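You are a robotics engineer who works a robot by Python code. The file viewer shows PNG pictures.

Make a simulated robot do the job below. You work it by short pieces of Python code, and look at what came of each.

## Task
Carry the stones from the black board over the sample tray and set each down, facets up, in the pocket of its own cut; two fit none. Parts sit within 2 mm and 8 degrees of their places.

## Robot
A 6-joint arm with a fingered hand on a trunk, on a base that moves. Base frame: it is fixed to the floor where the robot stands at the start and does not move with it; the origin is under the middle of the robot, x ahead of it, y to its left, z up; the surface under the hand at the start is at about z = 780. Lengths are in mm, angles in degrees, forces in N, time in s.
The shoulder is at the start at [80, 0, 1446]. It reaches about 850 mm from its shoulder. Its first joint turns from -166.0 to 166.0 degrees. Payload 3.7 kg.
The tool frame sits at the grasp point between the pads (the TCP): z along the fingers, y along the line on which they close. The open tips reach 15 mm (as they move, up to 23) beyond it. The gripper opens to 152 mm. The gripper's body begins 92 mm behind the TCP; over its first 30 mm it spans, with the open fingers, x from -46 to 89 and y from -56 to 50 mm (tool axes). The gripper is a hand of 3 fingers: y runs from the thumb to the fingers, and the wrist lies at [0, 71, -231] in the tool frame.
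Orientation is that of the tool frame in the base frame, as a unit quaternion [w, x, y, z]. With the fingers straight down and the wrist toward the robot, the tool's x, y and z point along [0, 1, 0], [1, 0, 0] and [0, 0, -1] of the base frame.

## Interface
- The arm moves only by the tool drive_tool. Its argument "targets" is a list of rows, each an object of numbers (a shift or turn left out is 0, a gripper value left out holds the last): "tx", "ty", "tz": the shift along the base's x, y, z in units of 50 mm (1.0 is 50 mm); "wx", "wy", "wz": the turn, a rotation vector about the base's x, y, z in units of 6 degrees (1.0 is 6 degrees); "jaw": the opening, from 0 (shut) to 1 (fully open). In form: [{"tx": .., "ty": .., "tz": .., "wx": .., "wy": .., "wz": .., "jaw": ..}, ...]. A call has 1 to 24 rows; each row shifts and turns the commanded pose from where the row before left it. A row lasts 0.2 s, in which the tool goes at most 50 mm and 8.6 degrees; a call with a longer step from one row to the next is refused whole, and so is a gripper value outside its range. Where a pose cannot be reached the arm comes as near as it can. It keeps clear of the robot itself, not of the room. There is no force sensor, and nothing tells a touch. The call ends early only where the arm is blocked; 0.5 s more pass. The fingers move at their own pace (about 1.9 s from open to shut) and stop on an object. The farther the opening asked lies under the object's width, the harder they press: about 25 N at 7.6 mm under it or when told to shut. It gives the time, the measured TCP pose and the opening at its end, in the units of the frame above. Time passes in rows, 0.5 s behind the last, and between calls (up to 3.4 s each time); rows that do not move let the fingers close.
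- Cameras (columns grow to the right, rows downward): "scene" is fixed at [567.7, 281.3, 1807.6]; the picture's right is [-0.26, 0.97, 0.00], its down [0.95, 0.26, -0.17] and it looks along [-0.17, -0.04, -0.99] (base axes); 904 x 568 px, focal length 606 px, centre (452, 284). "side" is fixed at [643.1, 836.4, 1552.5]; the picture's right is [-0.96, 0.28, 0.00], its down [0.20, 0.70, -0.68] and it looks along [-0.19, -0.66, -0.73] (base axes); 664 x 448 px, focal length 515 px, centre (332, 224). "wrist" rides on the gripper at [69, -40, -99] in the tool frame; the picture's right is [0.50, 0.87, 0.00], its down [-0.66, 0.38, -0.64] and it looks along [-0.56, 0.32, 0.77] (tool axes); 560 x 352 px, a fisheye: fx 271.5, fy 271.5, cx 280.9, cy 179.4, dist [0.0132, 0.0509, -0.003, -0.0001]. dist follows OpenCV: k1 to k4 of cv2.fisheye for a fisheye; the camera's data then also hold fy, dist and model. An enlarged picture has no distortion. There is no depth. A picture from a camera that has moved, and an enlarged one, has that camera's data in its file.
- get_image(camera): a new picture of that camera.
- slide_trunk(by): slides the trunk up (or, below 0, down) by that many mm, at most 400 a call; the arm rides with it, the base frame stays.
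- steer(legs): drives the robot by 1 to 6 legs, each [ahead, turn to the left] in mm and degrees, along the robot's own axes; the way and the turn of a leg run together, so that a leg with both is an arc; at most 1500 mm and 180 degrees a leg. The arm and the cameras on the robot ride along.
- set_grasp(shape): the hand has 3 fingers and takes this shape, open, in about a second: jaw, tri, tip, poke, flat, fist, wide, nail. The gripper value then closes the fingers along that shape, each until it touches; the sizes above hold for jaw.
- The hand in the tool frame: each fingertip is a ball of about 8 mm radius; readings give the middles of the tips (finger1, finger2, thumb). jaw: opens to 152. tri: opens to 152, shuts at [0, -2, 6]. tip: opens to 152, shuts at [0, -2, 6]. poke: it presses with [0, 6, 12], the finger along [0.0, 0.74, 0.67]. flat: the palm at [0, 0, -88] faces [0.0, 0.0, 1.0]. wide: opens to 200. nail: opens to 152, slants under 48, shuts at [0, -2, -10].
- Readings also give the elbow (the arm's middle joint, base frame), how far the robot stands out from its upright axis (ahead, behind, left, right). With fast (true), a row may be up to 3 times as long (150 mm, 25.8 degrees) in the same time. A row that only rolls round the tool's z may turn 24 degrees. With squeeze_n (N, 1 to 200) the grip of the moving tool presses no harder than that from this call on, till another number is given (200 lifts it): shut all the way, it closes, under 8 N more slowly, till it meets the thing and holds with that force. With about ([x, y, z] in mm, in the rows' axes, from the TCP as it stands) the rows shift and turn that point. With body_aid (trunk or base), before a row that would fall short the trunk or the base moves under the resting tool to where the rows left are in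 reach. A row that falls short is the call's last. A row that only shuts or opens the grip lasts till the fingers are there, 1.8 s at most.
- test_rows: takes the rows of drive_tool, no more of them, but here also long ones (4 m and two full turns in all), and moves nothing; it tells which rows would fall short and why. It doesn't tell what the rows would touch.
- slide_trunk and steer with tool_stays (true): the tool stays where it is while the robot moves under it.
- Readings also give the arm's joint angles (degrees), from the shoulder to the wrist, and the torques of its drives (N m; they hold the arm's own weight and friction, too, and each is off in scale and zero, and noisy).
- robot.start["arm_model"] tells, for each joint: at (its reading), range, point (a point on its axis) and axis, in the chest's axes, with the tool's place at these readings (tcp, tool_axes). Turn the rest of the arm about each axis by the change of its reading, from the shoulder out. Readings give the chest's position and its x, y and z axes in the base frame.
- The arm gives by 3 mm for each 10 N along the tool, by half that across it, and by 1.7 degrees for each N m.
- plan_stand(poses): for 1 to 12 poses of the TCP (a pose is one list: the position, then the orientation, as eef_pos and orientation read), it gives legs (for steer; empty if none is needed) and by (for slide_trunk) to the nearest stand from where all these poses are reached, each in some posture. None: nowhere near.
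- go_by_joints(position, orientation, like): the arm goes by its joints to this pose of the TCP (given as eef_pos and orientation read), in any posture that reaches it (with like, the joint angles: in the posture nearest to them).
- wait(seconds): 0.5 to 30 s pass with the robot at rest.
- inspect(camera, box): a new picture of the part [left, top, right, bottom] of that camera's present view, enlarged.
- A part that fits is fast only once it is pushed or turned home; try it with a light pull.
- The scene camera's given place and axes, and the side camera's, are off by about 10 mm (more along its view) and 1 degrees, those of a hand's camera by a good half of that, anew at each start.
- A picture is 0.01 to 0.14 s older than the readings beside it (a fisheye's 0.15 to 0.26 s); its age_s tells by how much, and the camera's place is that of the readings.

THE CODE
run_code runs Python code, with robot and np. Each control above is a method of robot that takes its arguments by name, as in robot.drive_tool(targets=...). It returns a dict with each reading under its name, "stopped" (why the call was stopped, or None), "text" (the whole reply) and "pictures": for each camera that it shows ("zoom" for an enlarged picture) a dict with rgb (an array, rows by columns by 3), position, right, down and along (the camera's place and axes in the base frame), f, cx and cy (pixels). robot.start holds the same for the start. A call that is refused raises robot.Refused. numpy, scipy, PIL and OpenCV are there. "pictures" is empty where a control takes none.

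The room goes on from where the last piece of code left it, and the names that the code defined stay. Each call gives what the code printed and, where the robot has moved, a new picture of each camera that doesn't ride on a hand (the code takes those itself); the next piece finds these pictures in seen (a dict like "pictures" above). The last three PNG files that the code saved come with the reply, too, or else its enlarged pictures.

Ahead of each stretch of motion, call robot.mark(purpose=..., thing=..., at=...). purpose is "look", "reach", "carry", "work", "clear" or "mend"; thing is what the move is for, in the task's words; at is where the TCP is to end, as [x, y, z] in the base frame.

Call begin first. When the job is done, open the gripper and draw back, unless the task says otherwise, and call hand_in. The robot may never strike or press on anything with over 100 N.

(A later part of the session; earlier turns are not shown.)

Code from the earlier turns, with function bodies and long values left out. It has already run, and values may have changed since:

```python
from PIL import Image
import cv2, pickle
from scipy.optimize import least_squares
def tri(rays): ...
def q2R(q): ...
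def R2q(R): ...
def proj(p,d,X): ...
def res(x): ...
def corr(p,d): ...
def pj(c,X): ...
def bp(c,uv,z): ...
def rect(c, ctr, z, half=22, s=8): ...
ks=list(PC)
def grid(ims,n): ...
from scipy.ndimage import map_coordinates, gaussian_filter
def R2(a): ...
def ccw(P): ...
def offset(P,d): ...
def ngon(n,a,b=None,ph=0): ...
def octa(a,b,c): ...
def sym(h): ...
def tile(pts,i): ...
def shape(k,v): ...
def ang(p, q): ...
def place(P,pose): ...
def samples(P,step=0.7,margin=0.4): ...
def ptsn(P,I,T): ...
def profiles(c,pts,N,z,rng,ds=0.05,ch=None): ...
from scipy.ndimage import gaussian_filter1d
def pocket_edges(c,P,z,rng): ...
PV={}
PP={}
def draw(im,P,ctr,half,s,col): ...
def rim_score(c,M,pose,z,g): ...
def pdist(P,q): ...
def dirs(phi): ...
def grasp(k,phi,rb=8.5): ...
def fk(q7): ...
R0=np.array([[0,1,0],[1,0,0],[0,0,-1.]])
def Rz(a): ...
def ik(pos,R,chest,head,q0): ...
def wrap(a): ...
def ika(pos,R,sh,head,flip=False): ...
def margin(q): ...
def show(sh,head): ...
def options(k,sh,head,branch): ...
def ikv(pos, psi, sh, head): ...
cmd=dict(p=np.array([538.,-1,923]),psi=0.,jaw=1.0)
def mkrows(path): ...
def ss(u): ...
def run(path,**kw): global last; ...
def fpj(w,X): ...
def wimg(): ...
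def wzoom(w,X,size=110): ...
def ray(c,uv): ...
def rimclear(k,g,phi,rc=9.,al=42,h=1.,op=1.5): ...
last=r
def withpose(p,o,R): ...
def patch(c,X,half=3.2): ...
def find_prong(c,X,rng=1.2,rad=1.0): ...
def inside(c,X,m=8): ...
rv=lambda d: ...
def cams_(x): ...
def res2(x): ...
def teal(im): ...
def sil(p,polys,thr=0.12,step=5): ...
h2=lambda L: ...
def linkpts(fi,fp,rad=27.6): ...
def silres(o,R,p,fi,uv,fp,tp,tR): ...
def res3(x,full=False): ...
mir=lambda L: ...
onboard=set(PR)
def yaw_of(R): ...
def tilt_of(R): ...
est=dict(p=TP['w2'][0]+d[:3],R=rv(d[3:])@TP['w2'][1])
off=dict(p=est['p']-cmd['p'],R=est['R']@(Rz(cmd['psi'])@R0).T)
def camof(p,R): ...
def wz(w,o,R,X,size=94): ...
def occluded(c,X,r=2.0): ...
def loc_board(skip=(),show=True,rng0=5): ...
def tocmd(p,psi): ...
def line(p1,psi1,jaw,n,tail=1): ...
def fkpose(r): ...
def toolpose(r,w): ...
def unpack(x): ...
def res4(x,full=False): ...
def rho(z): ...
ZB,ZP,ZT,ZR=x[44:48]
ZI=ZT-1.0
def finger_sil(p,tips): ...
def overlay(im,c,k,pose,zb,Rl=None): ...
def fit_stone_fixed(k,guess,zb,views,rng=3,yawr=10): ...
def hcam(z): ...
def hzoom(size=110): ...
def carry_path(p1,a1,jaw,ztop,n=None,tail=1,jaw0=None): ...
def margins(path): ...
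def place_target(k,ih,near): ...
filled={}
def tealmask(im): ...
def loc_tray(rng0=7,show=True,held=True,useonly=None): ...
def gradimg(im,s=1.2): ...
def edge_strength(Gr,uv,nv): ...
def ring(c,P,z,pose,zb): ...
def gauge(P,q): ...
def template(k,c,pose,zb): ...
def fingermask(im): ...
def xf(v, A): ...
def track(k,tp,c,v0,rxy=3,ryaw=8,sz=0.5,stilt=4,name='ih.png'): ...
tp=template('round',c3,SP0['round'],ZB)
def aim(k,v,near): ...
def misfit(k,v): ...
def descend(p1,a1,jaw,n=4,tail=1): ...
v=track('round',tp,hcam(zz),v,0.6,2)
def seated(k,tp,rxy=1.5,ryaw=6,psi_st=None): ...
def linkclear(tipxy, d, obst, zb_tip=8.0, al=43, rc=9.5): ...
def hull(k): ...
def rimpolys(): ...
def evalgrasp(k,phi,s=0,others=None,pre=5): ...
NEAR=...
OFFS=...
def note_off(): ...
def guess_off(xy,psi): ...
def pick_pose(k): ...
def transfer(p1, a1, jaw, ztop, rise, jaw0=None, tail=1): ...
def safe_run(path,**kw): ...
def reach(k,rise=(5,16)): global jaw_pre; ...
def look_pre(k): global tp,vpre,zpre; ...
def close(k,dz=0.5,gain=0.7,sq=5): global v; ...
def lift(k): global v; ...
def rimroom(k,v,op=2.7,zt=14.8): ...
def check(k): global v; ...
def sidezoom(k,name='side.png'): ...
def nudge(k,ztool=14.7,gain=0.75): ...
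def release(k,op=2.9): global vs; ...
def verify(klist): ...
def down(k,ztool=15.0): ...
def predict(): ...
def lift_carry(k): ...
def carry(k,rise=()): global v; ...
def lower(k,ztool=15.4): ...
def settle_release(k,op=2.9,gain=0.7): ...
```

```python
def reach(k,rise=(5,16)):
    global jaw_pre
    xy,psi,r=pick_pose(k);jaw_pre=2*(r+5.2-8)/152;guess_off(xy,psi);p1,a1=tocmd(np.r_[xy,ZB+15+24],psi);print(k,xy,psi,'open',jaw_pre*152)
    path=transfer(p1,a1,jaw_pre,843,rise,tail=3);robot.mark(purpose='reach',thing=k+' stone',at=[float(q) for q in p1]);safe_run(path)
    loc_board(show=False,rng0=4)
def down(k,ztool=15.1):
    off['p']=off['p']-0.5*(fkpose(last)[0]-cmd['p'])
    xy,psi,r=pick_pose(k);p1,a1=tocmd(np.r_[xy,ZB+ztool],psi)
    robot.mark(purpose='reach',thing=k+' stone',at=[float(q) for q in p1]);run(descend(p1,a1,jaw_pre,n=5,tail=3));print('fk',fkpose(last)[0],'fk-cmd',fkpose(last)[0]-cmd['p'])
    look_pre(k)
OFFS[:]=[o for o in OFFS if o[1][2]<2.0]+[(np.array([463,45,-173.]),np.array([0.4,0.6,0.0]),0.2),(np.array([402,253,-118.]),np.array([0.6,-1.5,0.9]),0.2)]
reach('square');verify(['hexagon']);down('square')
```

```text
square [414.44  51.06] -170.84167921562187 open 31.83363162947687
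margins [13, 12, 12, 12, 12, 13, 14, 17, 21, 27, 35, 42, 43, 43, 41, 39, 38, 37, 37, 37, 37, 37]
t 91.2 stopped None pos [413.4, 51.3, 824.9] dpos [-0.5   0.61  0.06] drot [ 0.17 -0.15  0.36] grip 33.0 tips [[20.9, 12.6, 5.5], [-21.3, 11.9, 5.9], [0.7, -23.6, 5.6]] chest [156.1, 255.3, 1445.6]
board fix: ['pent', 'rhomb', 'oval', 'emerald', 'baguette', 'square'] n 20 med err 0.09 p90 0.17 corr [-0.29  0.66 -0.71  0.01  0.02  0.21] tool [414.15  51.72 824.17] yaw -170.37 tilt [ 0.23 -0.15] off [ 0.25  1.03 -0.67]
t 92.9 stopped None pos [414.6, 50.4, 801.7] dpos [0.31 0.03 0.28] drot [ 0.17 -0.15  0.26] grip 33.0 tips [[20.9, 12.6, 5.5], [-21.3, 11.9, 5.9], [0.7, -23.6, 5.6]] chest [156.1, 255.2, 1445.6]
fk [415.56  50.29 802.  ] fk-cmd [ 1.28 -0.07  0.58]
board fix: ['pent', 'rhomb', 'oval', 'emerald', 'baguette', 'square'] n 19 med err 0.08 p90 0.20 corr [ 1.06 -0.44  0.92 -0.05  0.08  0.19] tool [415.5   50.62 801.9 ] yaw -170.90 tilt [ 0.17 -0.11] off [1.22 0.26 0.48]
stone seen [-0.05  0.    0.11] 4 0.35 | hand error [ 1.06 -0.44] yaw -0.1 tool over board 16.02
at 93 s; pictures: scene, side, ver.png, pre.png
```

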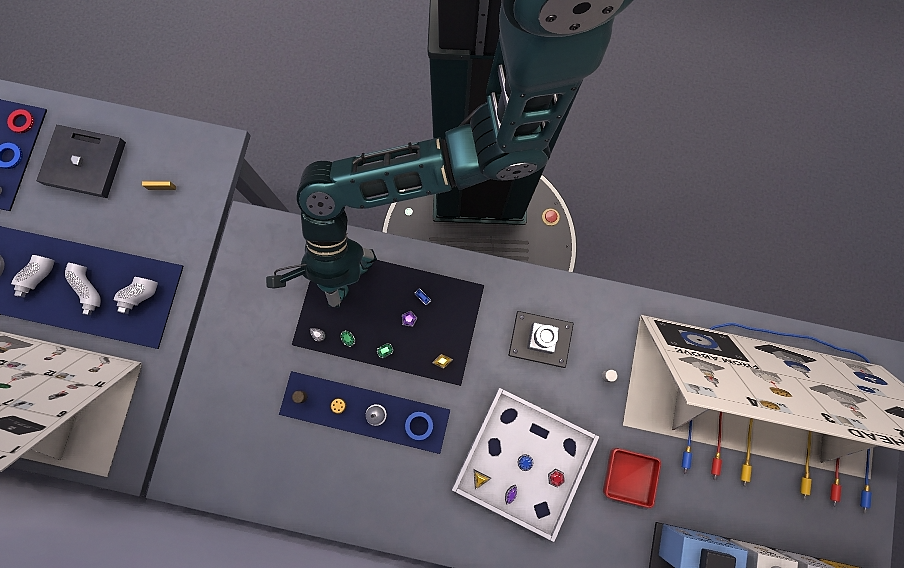

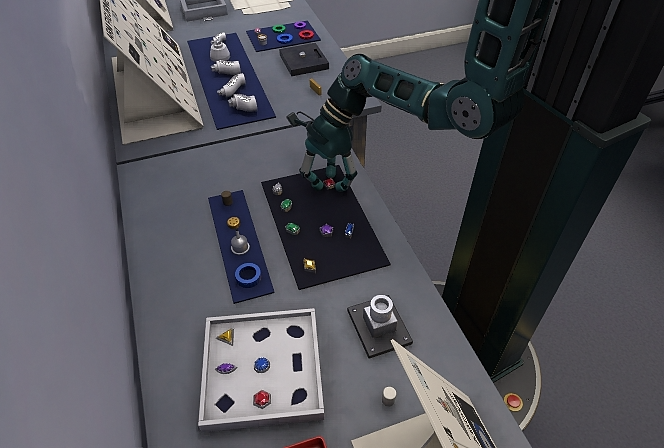

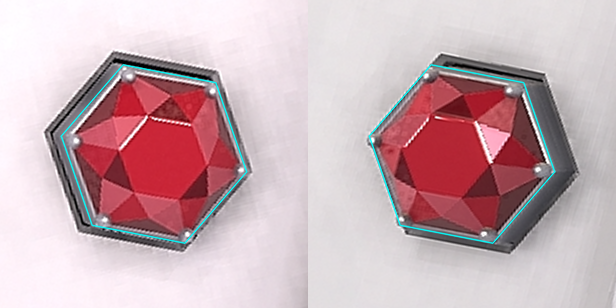

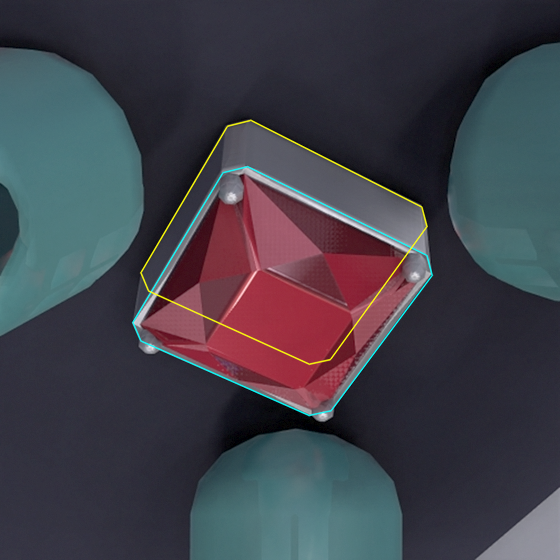

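```python
close('square',dz=-1.2);print('phi now',wrap(180-v[2]))
```

```text
t 94.6 stopped None pos [413.3, 50.0, 800.1] dpos [-0.25 -0.68 -0.42] drot [ 0.17 -0.15  0.26] grip 21.6 tips [[17.9, 9.5, 5.7], [-16.3, 8.4, 5.2], [-0.1, -18.1, 6.2]] chest [156.1, 255.3, 1445.5]
radii [20.26 18.34 18.1 ] expected 18.7 fk-cmd [0.39 0.18 0.08]
board fix: ['pent', 'rhomb', 'oval', 'emerald', 'baguette'] n 14 med err 0.06 p90 0.15 corr [ 0.42  0.24  0.13 -0.15 -0.11  0.2 ] tool [415.18  51.17 801.13] yaw -170.90 tilt [ 0.09 -0.3 ] off [1.63 0.5  0.61]
tool over board 15.25
track square [ -0.92  -0.05 180.57 -15.01  -0.16  -0.63] score 0.70 n 2090 of 3030 [np.float64(0.7), np.float64(0.7), np.float64(0.7)]
phi now -0.5729891464929153
at 95 s; pictures: scene, side, ih.png
```

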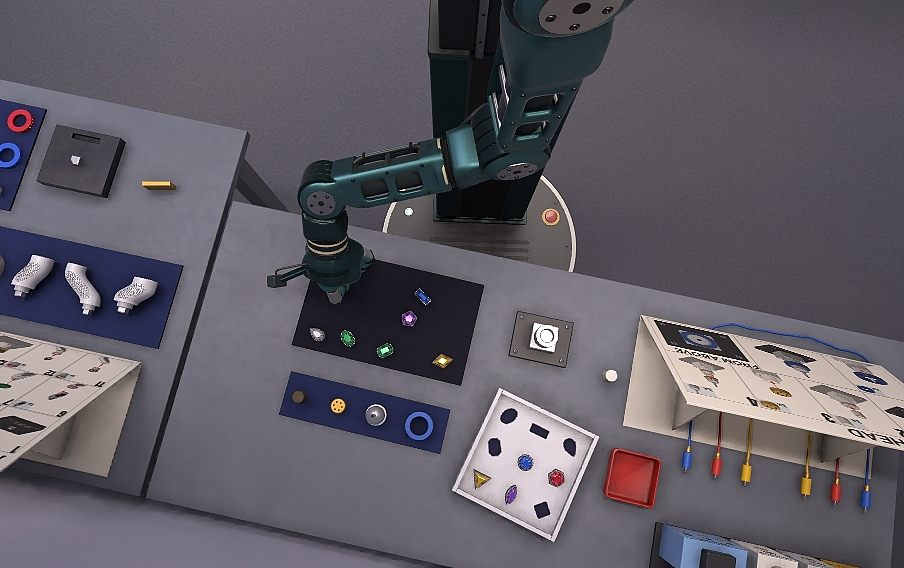

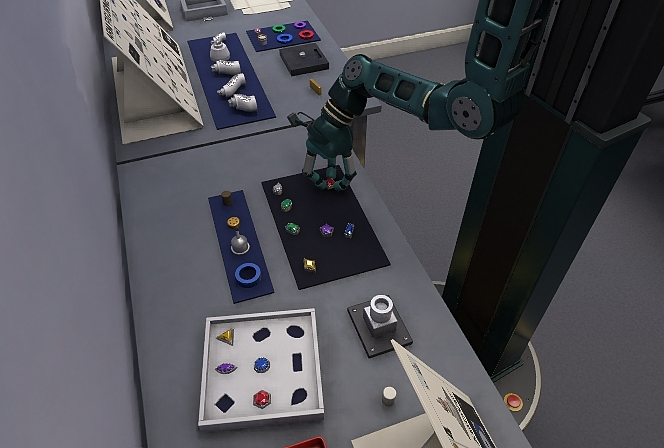

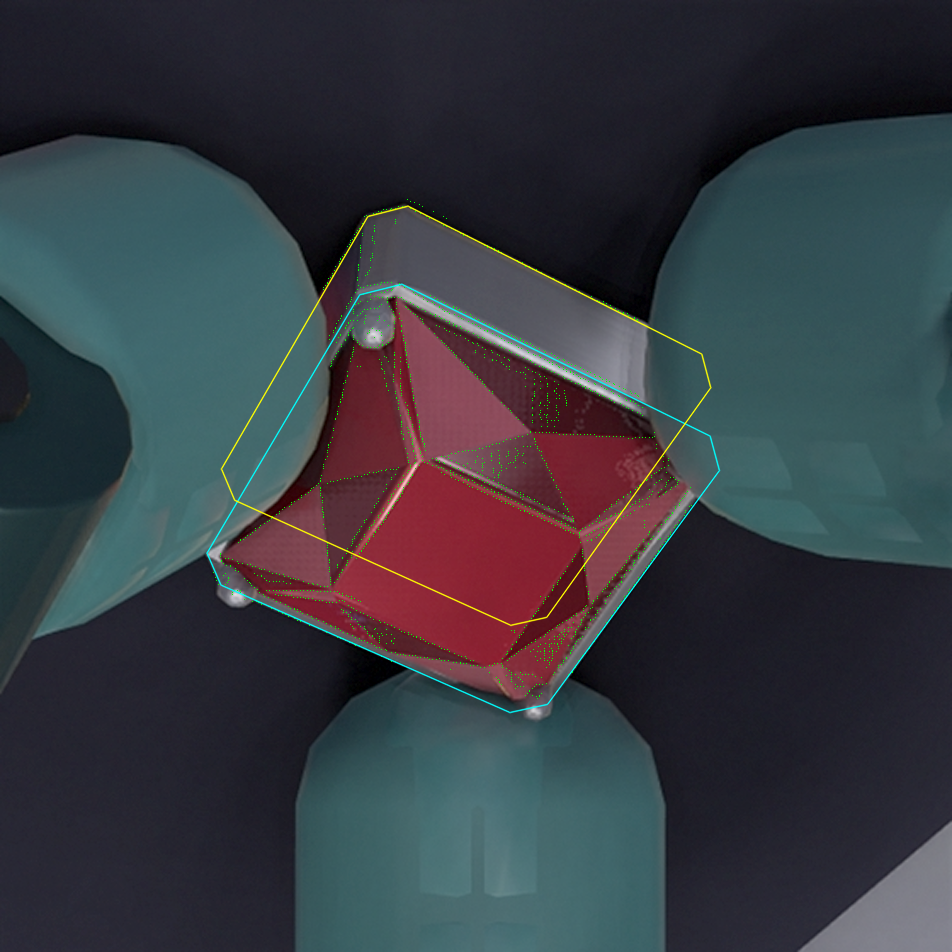

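```python
CH=0.95
def loc_tray(rng0=7,show=True,held=True,useonly=None):
    w=wimg();p,R=predict();o,Rc=camof(p,R);Z={}
    for k in ks:
        z=wz(w,o,Rc,np.r_[PP[k][:2],ZT],105)
        if z is not None and z['f']>400: Z[k]=z
    G={k:np.log(Z[k]['rgb'].astype(float).mean(2)+15) for k in Z};M={k:(tealmask if k not in filled else fingermask)(Z[k]['rgb']) for k in Z};S={}
    for k in Z:
        P=place(shape(k,PV[k]),PP[k]);I,T=samples(P,1.0,0.6);pts,N=ptsn(P,I,T);sl=np.sum(N*(o[:2]-pts),1)/(o[2]-ZT)
        top=(sl>1.05)|(k in filled);keep=(sl>-0.05) if k in filled else np.ones(len(sl),bool)
        S[k]=(np.c_[pts+N*CH*top[:,None],np.where(top,ZT,ZI)][keep],np.c_[N,np.zeros(len(N))][keep])
    def samp(k,c,X,A): uv=pj(c,X);return map_coordinates(A,[uv[...,1],uv[...,0]],order=1,mode='constant',cval=np.nan)
    best=None
    for dx in np.arange(-rng0,rng0+.1,.5):
        for dy in np.arange(-rng0,rng0+.1,.5):
            s=0
            for k in Z:
                c=withpose(Z[k],o+[dx,dy,0],Rc);X,N=S[k];s+=np.nansum(np.clip(samp(k,c,X+N*.6,G[k])-samp(k,c,X-N*.6,G[k]),0,1))
            if best is None or s>best[0]: best=(s,dx,dy)
    xx=np.r_[best[1],best[2],0,0,0,0]
    for rng in(2.0,1.2,0.7,0.5):
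        o,Rc=camof(p+xx[:3],rv(xx[3:])@R);XS=[];NS=[];DS=[];KS=[]
        s=np.arange(-rng-.5,rng+.5,0.04)
        for k in Z:
            c=withpose(Z[k],o,Rc);X,N=S[k];L=X[:,None]+N[:,None]*s[None,:,None]
            g=samp(k,c,L,G[k]);ok=~np.isnan(g).any(1)&(np.nan_to_num(samp(k,c,L,M[k].astype(float))).max(1)<0.01)
            g=np.exp(np.nan_to_num(g));d=gaussian_filter1d(g,3,axis=1,order=1);d[:,np.abs(s)>rng]=0;j=d.argmax(1);ii=np.arange(len(j))
            lo=g[ii,np.clip(j-10,0,len(s)-1)];hi=g[ii,np.clip(j+10,0,len(s)-1)];ok&=((hi/lo>1.3)&(lo<115)) if k not in filled else (hi/lo>1.15)
            if held:
                Hh=np.array([(o+(L[:,len(s)//2]-o)*((p[2]+xx[2]+zz_-o[2])/(X[:,2:]-o[2])))[:,:2]-(p+xx[:3])[:2] for zz_ in(-15,-5)]);ok&=np.linalg.norm(Hh,axis=2).min(0)>17
            XS.append(X[ok]);NS.append(N[ok]);DS.append((L[ii,j][ok]-o)@Rc);KS+=[k]*ok.sum()
        XS,NS,DS=map(np.vstack,(XS,NS,DS));KS=np.array(KS);sg=np.array([0.3 if k in filled else 0.2 for k in KS])
        def f(xx):
            o,Rc=camof(p+xx[:3],rv(xx[3:])@R);D=DS@Rc.T;Q=o+D*((XS[:,2]-o[2])/D[:,2])[:,None]
            return np.r_[np.sum((Q-XS)*NS,1)/sg,xx/[5,5,1.5,.1,.1,.4]]
        so=least_squares(f,xx,loss='cauchy');xx=so.x
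    est['p']=p+xx[:3];est['R']=rv(xx[3:])@R;off['p']=est['p']-cmd['p'];off['R']=est['R']@(Rz(cmd['psi'])@R0).T
    e=so.fun[:-6]*sg
    print('tray fix:',{k:(int((KS==k).sum()),round(float(np.median(e[KS==k])),2),round(float(np.median(np.abs(e[KS==k]))),2)) for k in Z if (KS==k).any()},'corr',xx,'tool',est['p'],'yaw %.2f'%yaw_of(est['R']),'tilt',tilt_of(est['R']),'off',off['p'])
    if show:
        o,Rc=camof(est['p'],est['R']);ims=[]
        for k in Z:
            im=Z[k]['rgb'].copy();c=withpose(Z[k],o,Rc)
            for u in pj(c,XS[KS==k]): cv2.circle(im,(int(round(u[0])),int(round(u[1]))),2,(255,0,0),-1)
            ims.append(cv2.resize(im,(400,400),interpolation=cv2.INTER_AREA))
        Image.fromarray(grid(ims,3)).save('tr.png')
    return w
lift_carry('square')
```

```text
t 95.9 stopped None pos [412.2, 51.5, 821.5] dpos [-1.35  0.82 -1.02] drot [ 0.17 -0.15  0.26] grip 21.5 tips [[17.9, 9.5, 5.7], [-16.3, 8.4, 5.2], [-0.1, -18.1, 6.2]] chest [156.1, 255.2, 1445.6]
radii [20.26 18.34 18.1 ]
track square [ -0.75   0.03 180.65 -14.96  -0.11  -0.61] score 0.69 n 2024 of 3030 [np.float64(0.69), np.float64(0.69), np.float64(0.69)]
square [701.47 470.59] -146.55488815794308
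margins [36, 36, 38, 41, 44, 44, 41, 34, 27, 21, 17, 13, 11, 10, 10, 10, 11, 11, 11, 11, 11, 11]
t 100.7 stopped None pos [702.8, 475.2, 833.0] dpos [-0.32  1.72  1.  ] drot [-0.2   0.11  0.  ] grip 21.5 tips [[17.9, 9.5, 5.7], [-16.3, 8.4, 5.2], [-0.1, -18.1, 6.2]] chest [156.2, 255.4, 1445.6]
radii [20.26 18.34 18.1 ] fk-cmd [0.14 1.07 0.12]
tray fix: {'oval': (2, -0.27, 0.27), 'baguette': (53, 0.08, 0.08), 'pear': (62, 0.08, 0.08), 'emerald': (48, 0.05, 0.05), 'round': (6, 0.08, 0.08), 'hexagon': (17, 0.08, 0.08), 'triangle': (29, 0.04, 0.04), 'marquise': (25, 0.08, 0.08), 'square': (28, -0.03, 0.03)} corr [-0.43  0.56  0.12  0.1  -0.09  0.05] tool [701.04 471.15 831.45] yaw -146.69 tilt [ 0.01 -0.01] off [-2.07 -2.33 -0.55]
track square [ -0.6    0.3  181.   -15.1    0.     0.07] score 0.64 n 1962 of 3030 [np.float64(0.64), np.float64(0.64), np.float64(0.64)]
misfit [-0.33  0.3 ] yaw 0.21 stone bottom over tray 19.02 tool over tray 34.12
rim room (held, open) [[12.2, 11.5], [11.2, 10.5], [2.0, 0.4]]
at 101 s; pictures: scene, side, tr.png, ih.png
```

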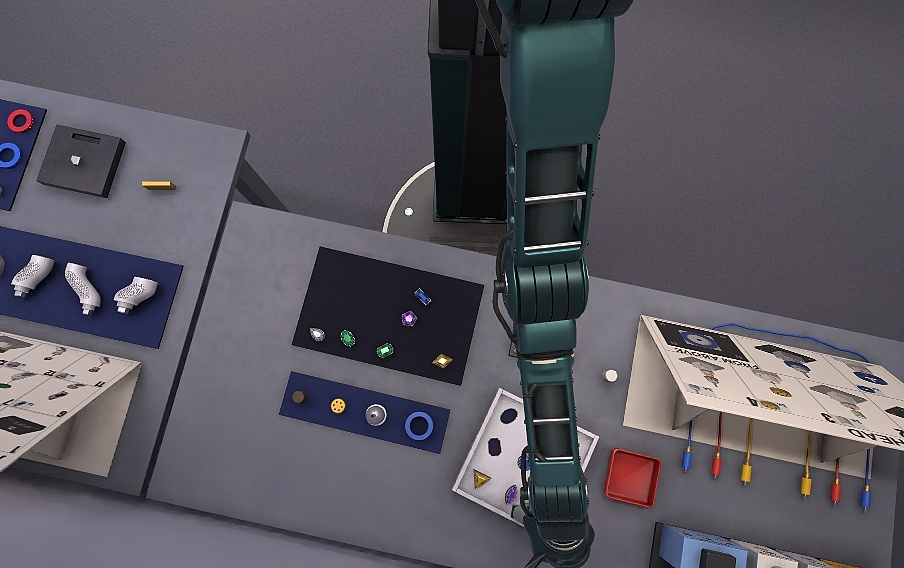

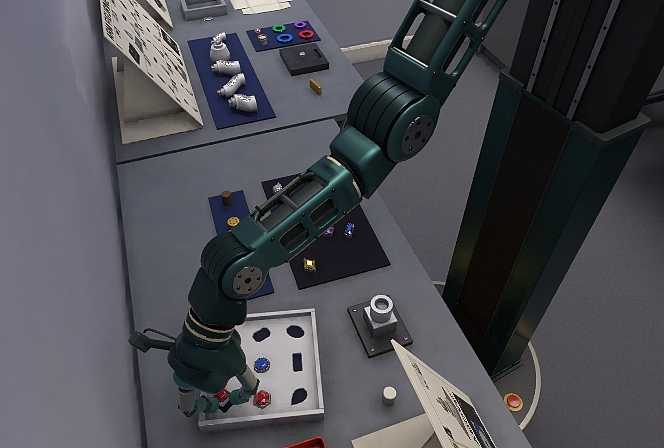

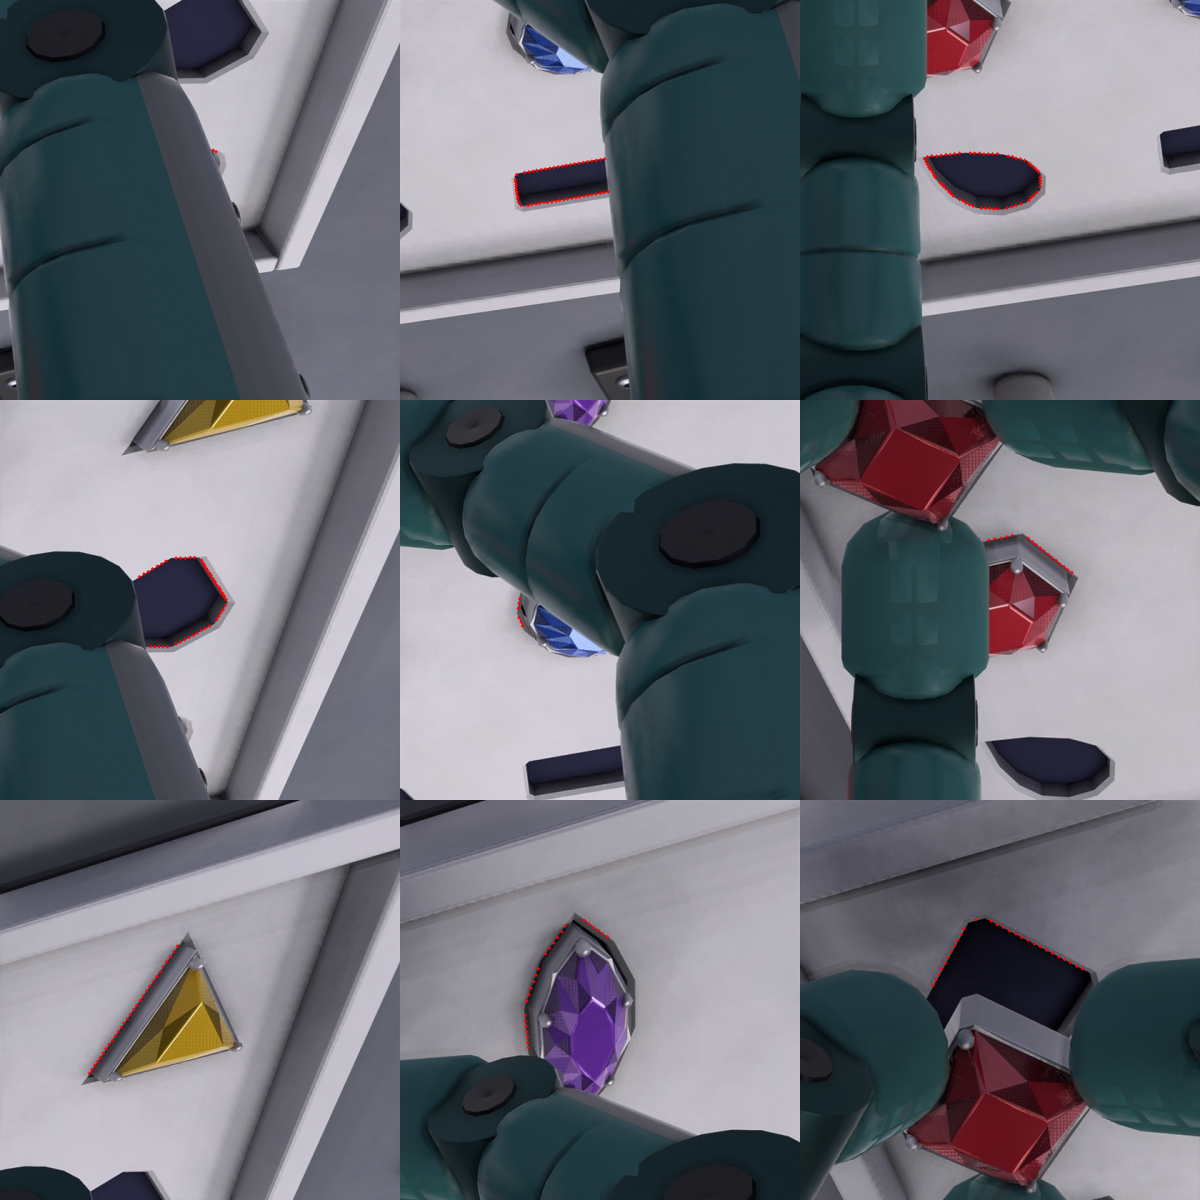

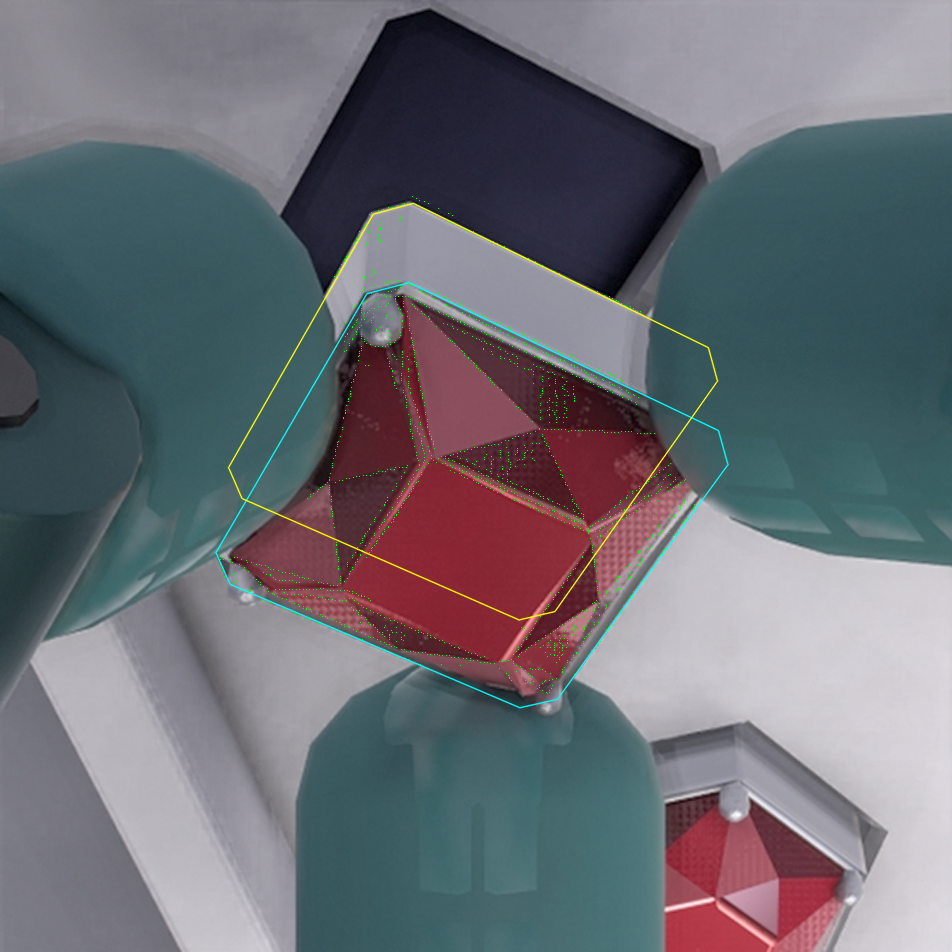

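```python
lower('square');settle_release('square',op=2.7)
```

```text
t 103.0 stopped None pos [701.9, 473.8, 813.4] dpos [-0.56  0.33 -0.22] drot [-0.2   0.11  0.22] grip 21.6 tips [[17.9, 9.5, 5.7], [-16.3, 8.4, 5.2], [-0.1, -18.1, 6.2]] chest [156.2, 255.4, 1445.6]
fk-cmd [-0.41  0.87  0.18]
tray fix: {'oval': (15, 0.04, 0.04), 'baguette': (45, 0.04, 0.04), 'pear': (59, 0.08, 0.08), 'emerald': (72, 0.08, 0.08), 'round': (11, 0.04, 0.04), 'hexagon': (16, 0.08, 0.08), 'triangle': (29, -0.04, 0.04), 'marquise': (18, 0.04, 0.04)} corr [-1.32 -0.23  0.62  0.05 -0.14  0.08] tool [700.06 470.63 813.35] yaw -146.66 tilt [-0.01 -0.04] off [-2.4  -2.84 -0.28]
track square [ -0.65   0.23 181.   -15.1    0.67   1.05] score 0.62 n 1890 of 3030 [np.float64(0.62), np.float64(0.62), np.float64(0.62)]
misfit [-1.18 -0.16] yaw 0.24 stone bottom over tray 0.92 tool over tray 16.02
misfit [-1.18 -0.16] yaw 0.24 stone bottom over tray 0.92 tool over tray 16.02
t 104.3 stopped None pos [703.0, 475.0, 813.2] dpos [-0.29  1.42 -0.22] drot [-0.2   0.11  0.22] grip 21.6 tips [[17.9, 9.5, 5.7], [-16.3, 8.4, 5.2], [-0.1, -18.1, 6.2]] chest [156.2, 255.4, 1445.6]
fk-cmd [0.17 1.21 0.18]
tray fix: {'oval': (15, -0.0, 0.04), 'baguette': (45, 0.04, 0.04), 'pear': (62, 0.08, 0.08), 'emerald': (72, 0.1, 0.1), 'round': (11, 0.04, 0.04), 'hexagon': (16, 0.04, 0.04), 'triangle': (29, -0.0, 0.0), 'marquise': (18, 0.07, 0.07)} corr [ 0.41  0.23 -0.06  0.09 -0.12  0.05] tool [701.3  470.97 813.08] yaw -146.67 tilt [ 0.02 -0.03] off [-1.99 -2.61 -0.34]
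track square [ -0.61   0.21 181.06 -15.16  -0.16   0.81] score 0.61 n 1916 of 3030 [np.float64(0.61), np.float64(0.6), np.float64(0.61)]
misfit [-0.06  0.25] yaw 0.30 stone bottom over tray 0.60 tool over tray 15.76
t 105.4 stopped None pos [703.8, 475.5, 814.9] dpos [ 0.51  1.92 -0.02] drot [-0.1   0.05  0.27] grip 25.8 tips [[17.9, 11.2, 6.2], [-19.0, 10.8, 5.8], [0.5, -20.6, 5.8]] chest [156.2, 255.4, 1445.6]
radii [21.12 21.85 20.61] asked 21.6
tray fix: {'oval': (4, -0.08, 0.2), 'baguette': (49, 0.04, 0.04), 'pear': (62, 0.04, 0.04), 'emerald': (57, 0.0, 0.04), 'round': (12, 0.02, 0.04), 'hexagon': (17, 0.04, 0.04), 'triangle': (29, -0.0, 0.0), 'marquise': (16, 0.04, 0.04)} corr [-0.09  0.04 -1.49  0.03 -0.05  0.03] tool [701.2  471.01 813.09] yaw -146.66 tilt [ 0.01 -0.04] off [-2.08 -2.56 -1.83]
track square [701.61 470.31  33.95 791.82  -0.11  -0.55] score 0.58 n 2362 of 3030 [np.float64(0.58), np.float64(0.58), np.float64(0.58)]
seat square dxy [-0.45 -0.63] dyaw -0.1 bottom -5.51 tilt [-0.11 -0.55]
at 105 s; pictures: scene, side, ih.png, side.png
```

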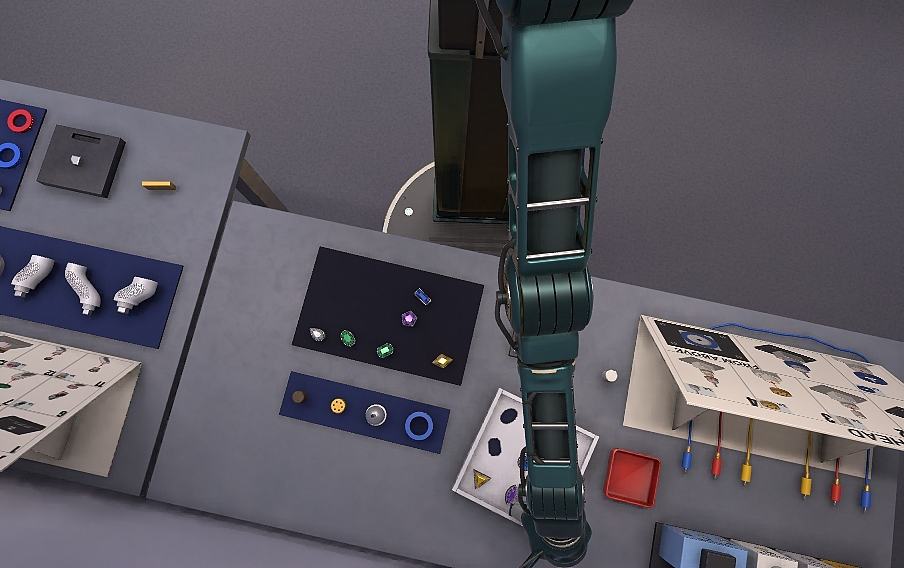

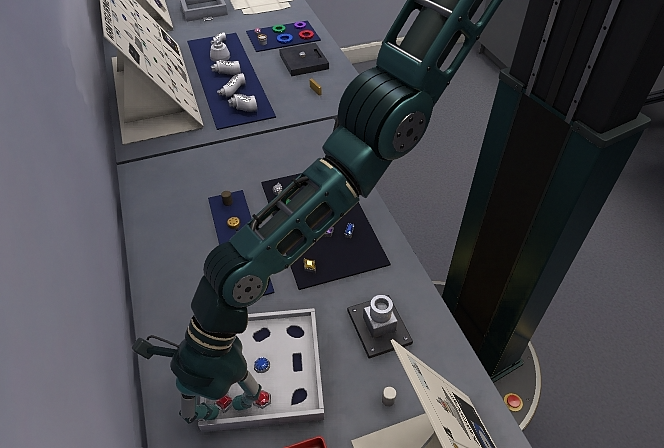

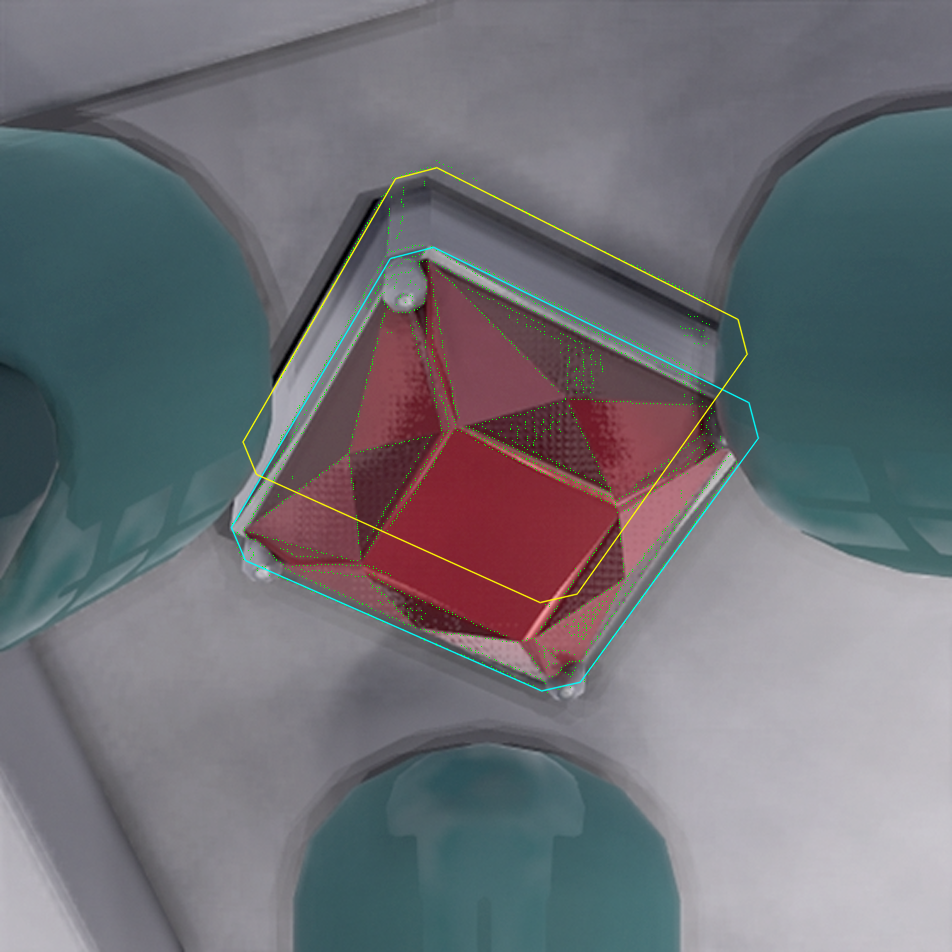

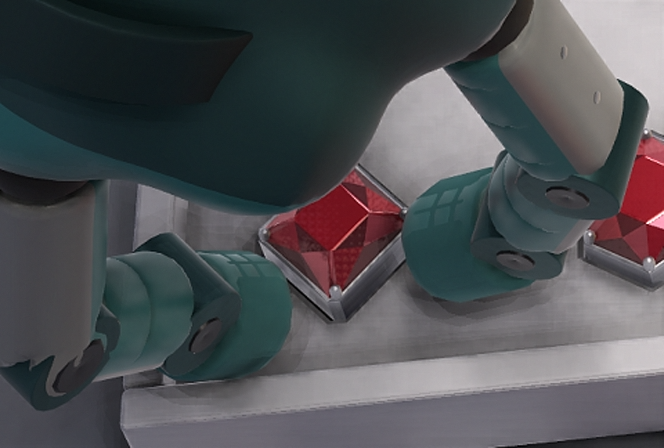

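```python
def lower(k,ztool=15.3):
    d,da=misfit(k,v);d=-d;dx=d[0]-np.sign(d[0])*min(abs(d[0])/3,1.2)
    p1=cmd['p']+[dx,d[1],ZT+ztool-est['p'][2]];a1=cmd['psi']-da
    robot.mark(purpose='carry',thing=k+' stone',at=[float(q) for q in p1]);run(descend(p1,a1,0.0,n=5,tail=4))
    return check(k)
reach('emerald');verify(['square']);down('emerald',14.7)
```

```text
emerald [521.72 157.09] -181.6191348913739 open 31.257541802832435
margins [13, 11, 10, 8, 7, 6, 5, 6, 7, 10, 14, 18, 21, 24, 25, 25, 25, 25]
t 109.1 stopped None pos [521.5, 159.4, 823.5] dpos [ 0.45  2.19 -1.21] drot [ 0.16 -0.    0.26] grip 30.2 tips [[20.6, 12.2, 5.7], [-20.0, 11.6, 6.6], [0.3, -23.9, 6.2]] chest [156.2, 255.3, 1445.6]
board fix: ['pent', 'rhomb', 'oval', 'emerald', 'baguette'] n 20 med err 0.08 p90 0.19 corr [-0.43  0.27 -1.14  0.03 -0.21  0.17] tool [521.29 157.36 823.74] yaw 178.60 tilt [ 0.3  -0.21] off [ 0.24  0.15 -0.97]
t 110.8 stopped None pos [520.7, 157.7, 801.1] dpos [-1.19  0.29  0.19] drot [0.   0.   0.48] grip 30.3 tips [[20.0, 11.6, 6.0], [-20.0, 11.6, 6.6], [0.3, -23.9, 6.2]] chest [156.1, 255.3, 1445.6]
fk [522.16 157.42 801.  ] fk-cmd [0.28 0.02 0.08]
board fix: ['pent', 'rhomb', 'oval', 'emerald', 'baguette'] n 18 med err 0.07 p90 0.19 corr [-0.5  -0.08  0.6   0.08 -0.14  0.18] tool [521.22 157.01 801.18] yaw 178.65 tilt [ 0.23 -0.19] off [-0.66 -0.4   0.27]
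stone seen [ 0.08 -0.03  0.32] 4 0.07 | hand error [-0.5  -0.08] yaw 0.3 tool over board 15.30
at 111 s; pictures: scene, side, ver.png, pre.png
```

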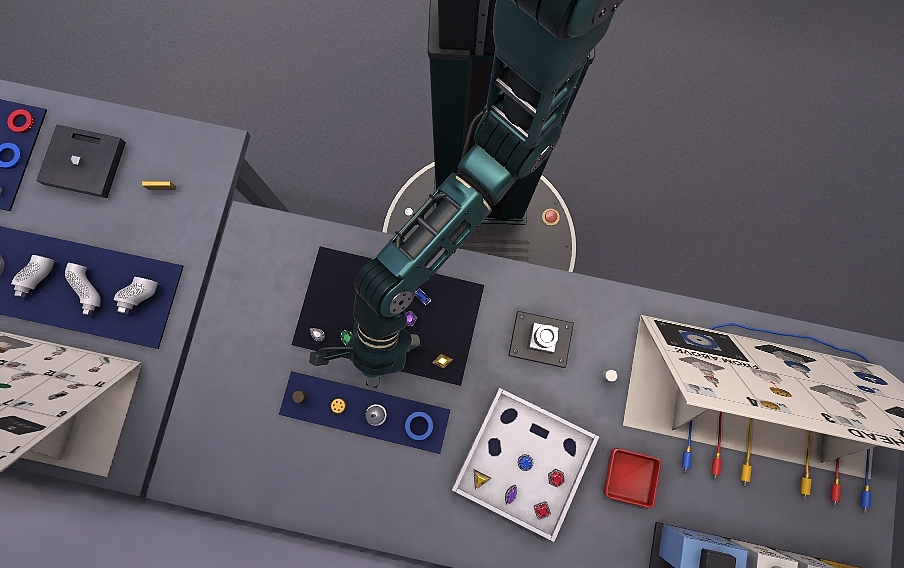

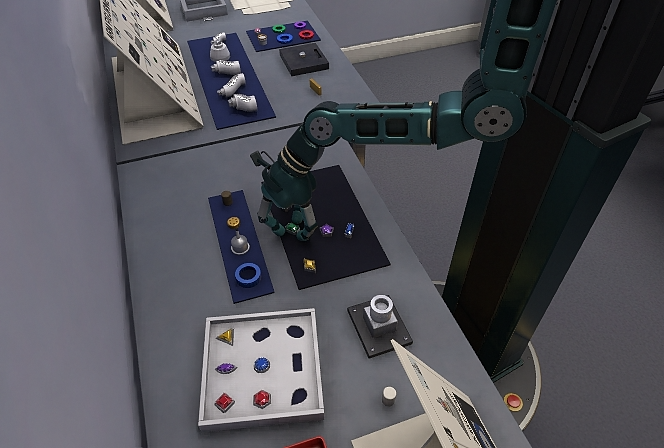

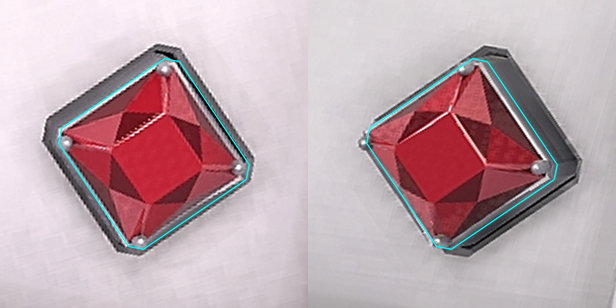

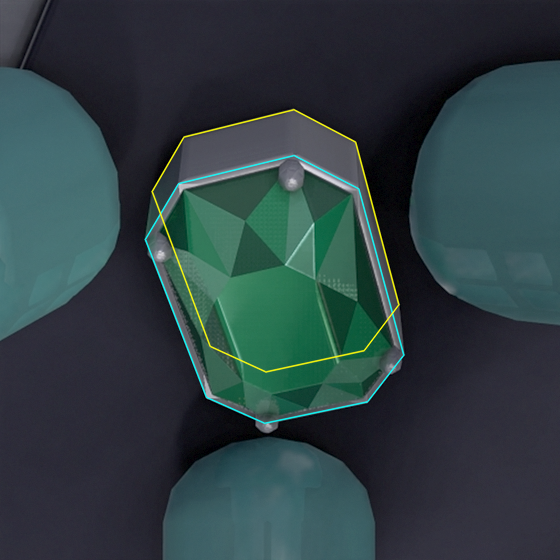

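```python
close('emerald',dz=-0.4);print('phi now',(180-v[2])%120)
assert est['p'][2]-ZB<16.3
lift_carry('emerald')
```

```text
t 112.0 stopped None pos [523.2, 156.8, 801.0] dpos [ 1.31 -0.61  0.19] drot [ 0.08 -0.24  0.32] grip 20.0 tips [[16.7, 9.2, 5.9], [-15.5, 8.8, 5.8], [0.1, -18.4, 5.3]] chest [156.2, 255.3, 1445.6]
radii [19.07 17.82 18.4 ] expected 18.4 fk-cmd [ 1.66 -0.4   0.41]
board fix: ['pent', 'rhomb', 'oval', 'baguette'] n 15 med err 0.05 p90 0.20 corr [ 1.4  -0.17  0.43  0.02 -0.08  0.31] tool [522.62 156.84 801.51] yaw 178.65 tilt [ 0.21 -0.34] off [ 0.73 -0.56  0.7 ]
tool over board 15.63
track emerald [   0.91    2.66 -224.93  -15.63    0.07   -0.33] score 0.70 n 2304 of 3224 [np.float64(0.7), np.float64(0.7), np.float64(0.7)]
phi now 44.925495390530045
t 113.1 stopped None pos [520.9, 159.5, 823.3] dpos [-0.99  2.09  0.49] drot [ 0.16 -0.    0.48] grip 21.3 tips [[16.7, 11.0, 5.8], [-15.5, 8.8, 5.8], [0.1, -18.4, 5.3]] chest [156.1, 255.2, 1445.6]
radii [20.   17.82 18.4 ]
track emerald [   1.      3.03 -225.29  -15.03   -0.69    0.58] score 0.67 n 2173 of 3224 [np.float64(0.67), np.float64(0.67), np.float64(0.67)]
emerald [624.33 374.57] -115.61337463074966
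margins [24, 25, 27, 30, 33, 36, 40, 44, 48, 48, 48, 48, 49, 49, 49, 49, 49]
t 117.0 stopped None pos [624.8, 377.2, 832.6] dpos [-1.12  0.08  0.31] drot [ 0.2  -0.16  0.12] grip 21.3 tips [[15.6, 9.5, 6.2], [-15.5, 8.8, 5.8], [0.1, -18.4, 5.3]] chest [156.2, 255.3, 1445.6]
radii [18.26 17.82 18.4 ] fk-cmd [-0.48  0.46 -0.46]
tray fix: {'oval': (23, 0.04, 0.04), 'baguette': (1, 0.21, 0.21), 'pear': (34, 0.04, 0.04), 'emerald': (29, -0.0, 0.0), 'round': (24, 0.04, 0.04), 'hexagon': (36, -0.04, 0.08), 'triangle': (24, 0.04, 0.04)} corr [ 0.07  0.47  0.17 -0.06 -0.19  0.07] tool [624.39 375.04 831.49] yaw -115.58 tilt [ 0.25 -0.34] off [-1.53 -2.08 -0.8 ]
track emerald [   0.79    2.99 -225.4   -15.1     0.42   -0.22] score 0.58 n 2134 of 3224 [np.float64(0.58), np.float64(0.58), np.float64(0.58)]
misfit [0.26 0.6 ] yaw -0.08 stone bottom over tray 19.07 tool over tray 34.17
rim room (held, open) [[2.7, 1.2], [13.9, 13.2], [38.8, 41.5]]
at 117 s; pictures: scene, side, tr.png, ih.png
```

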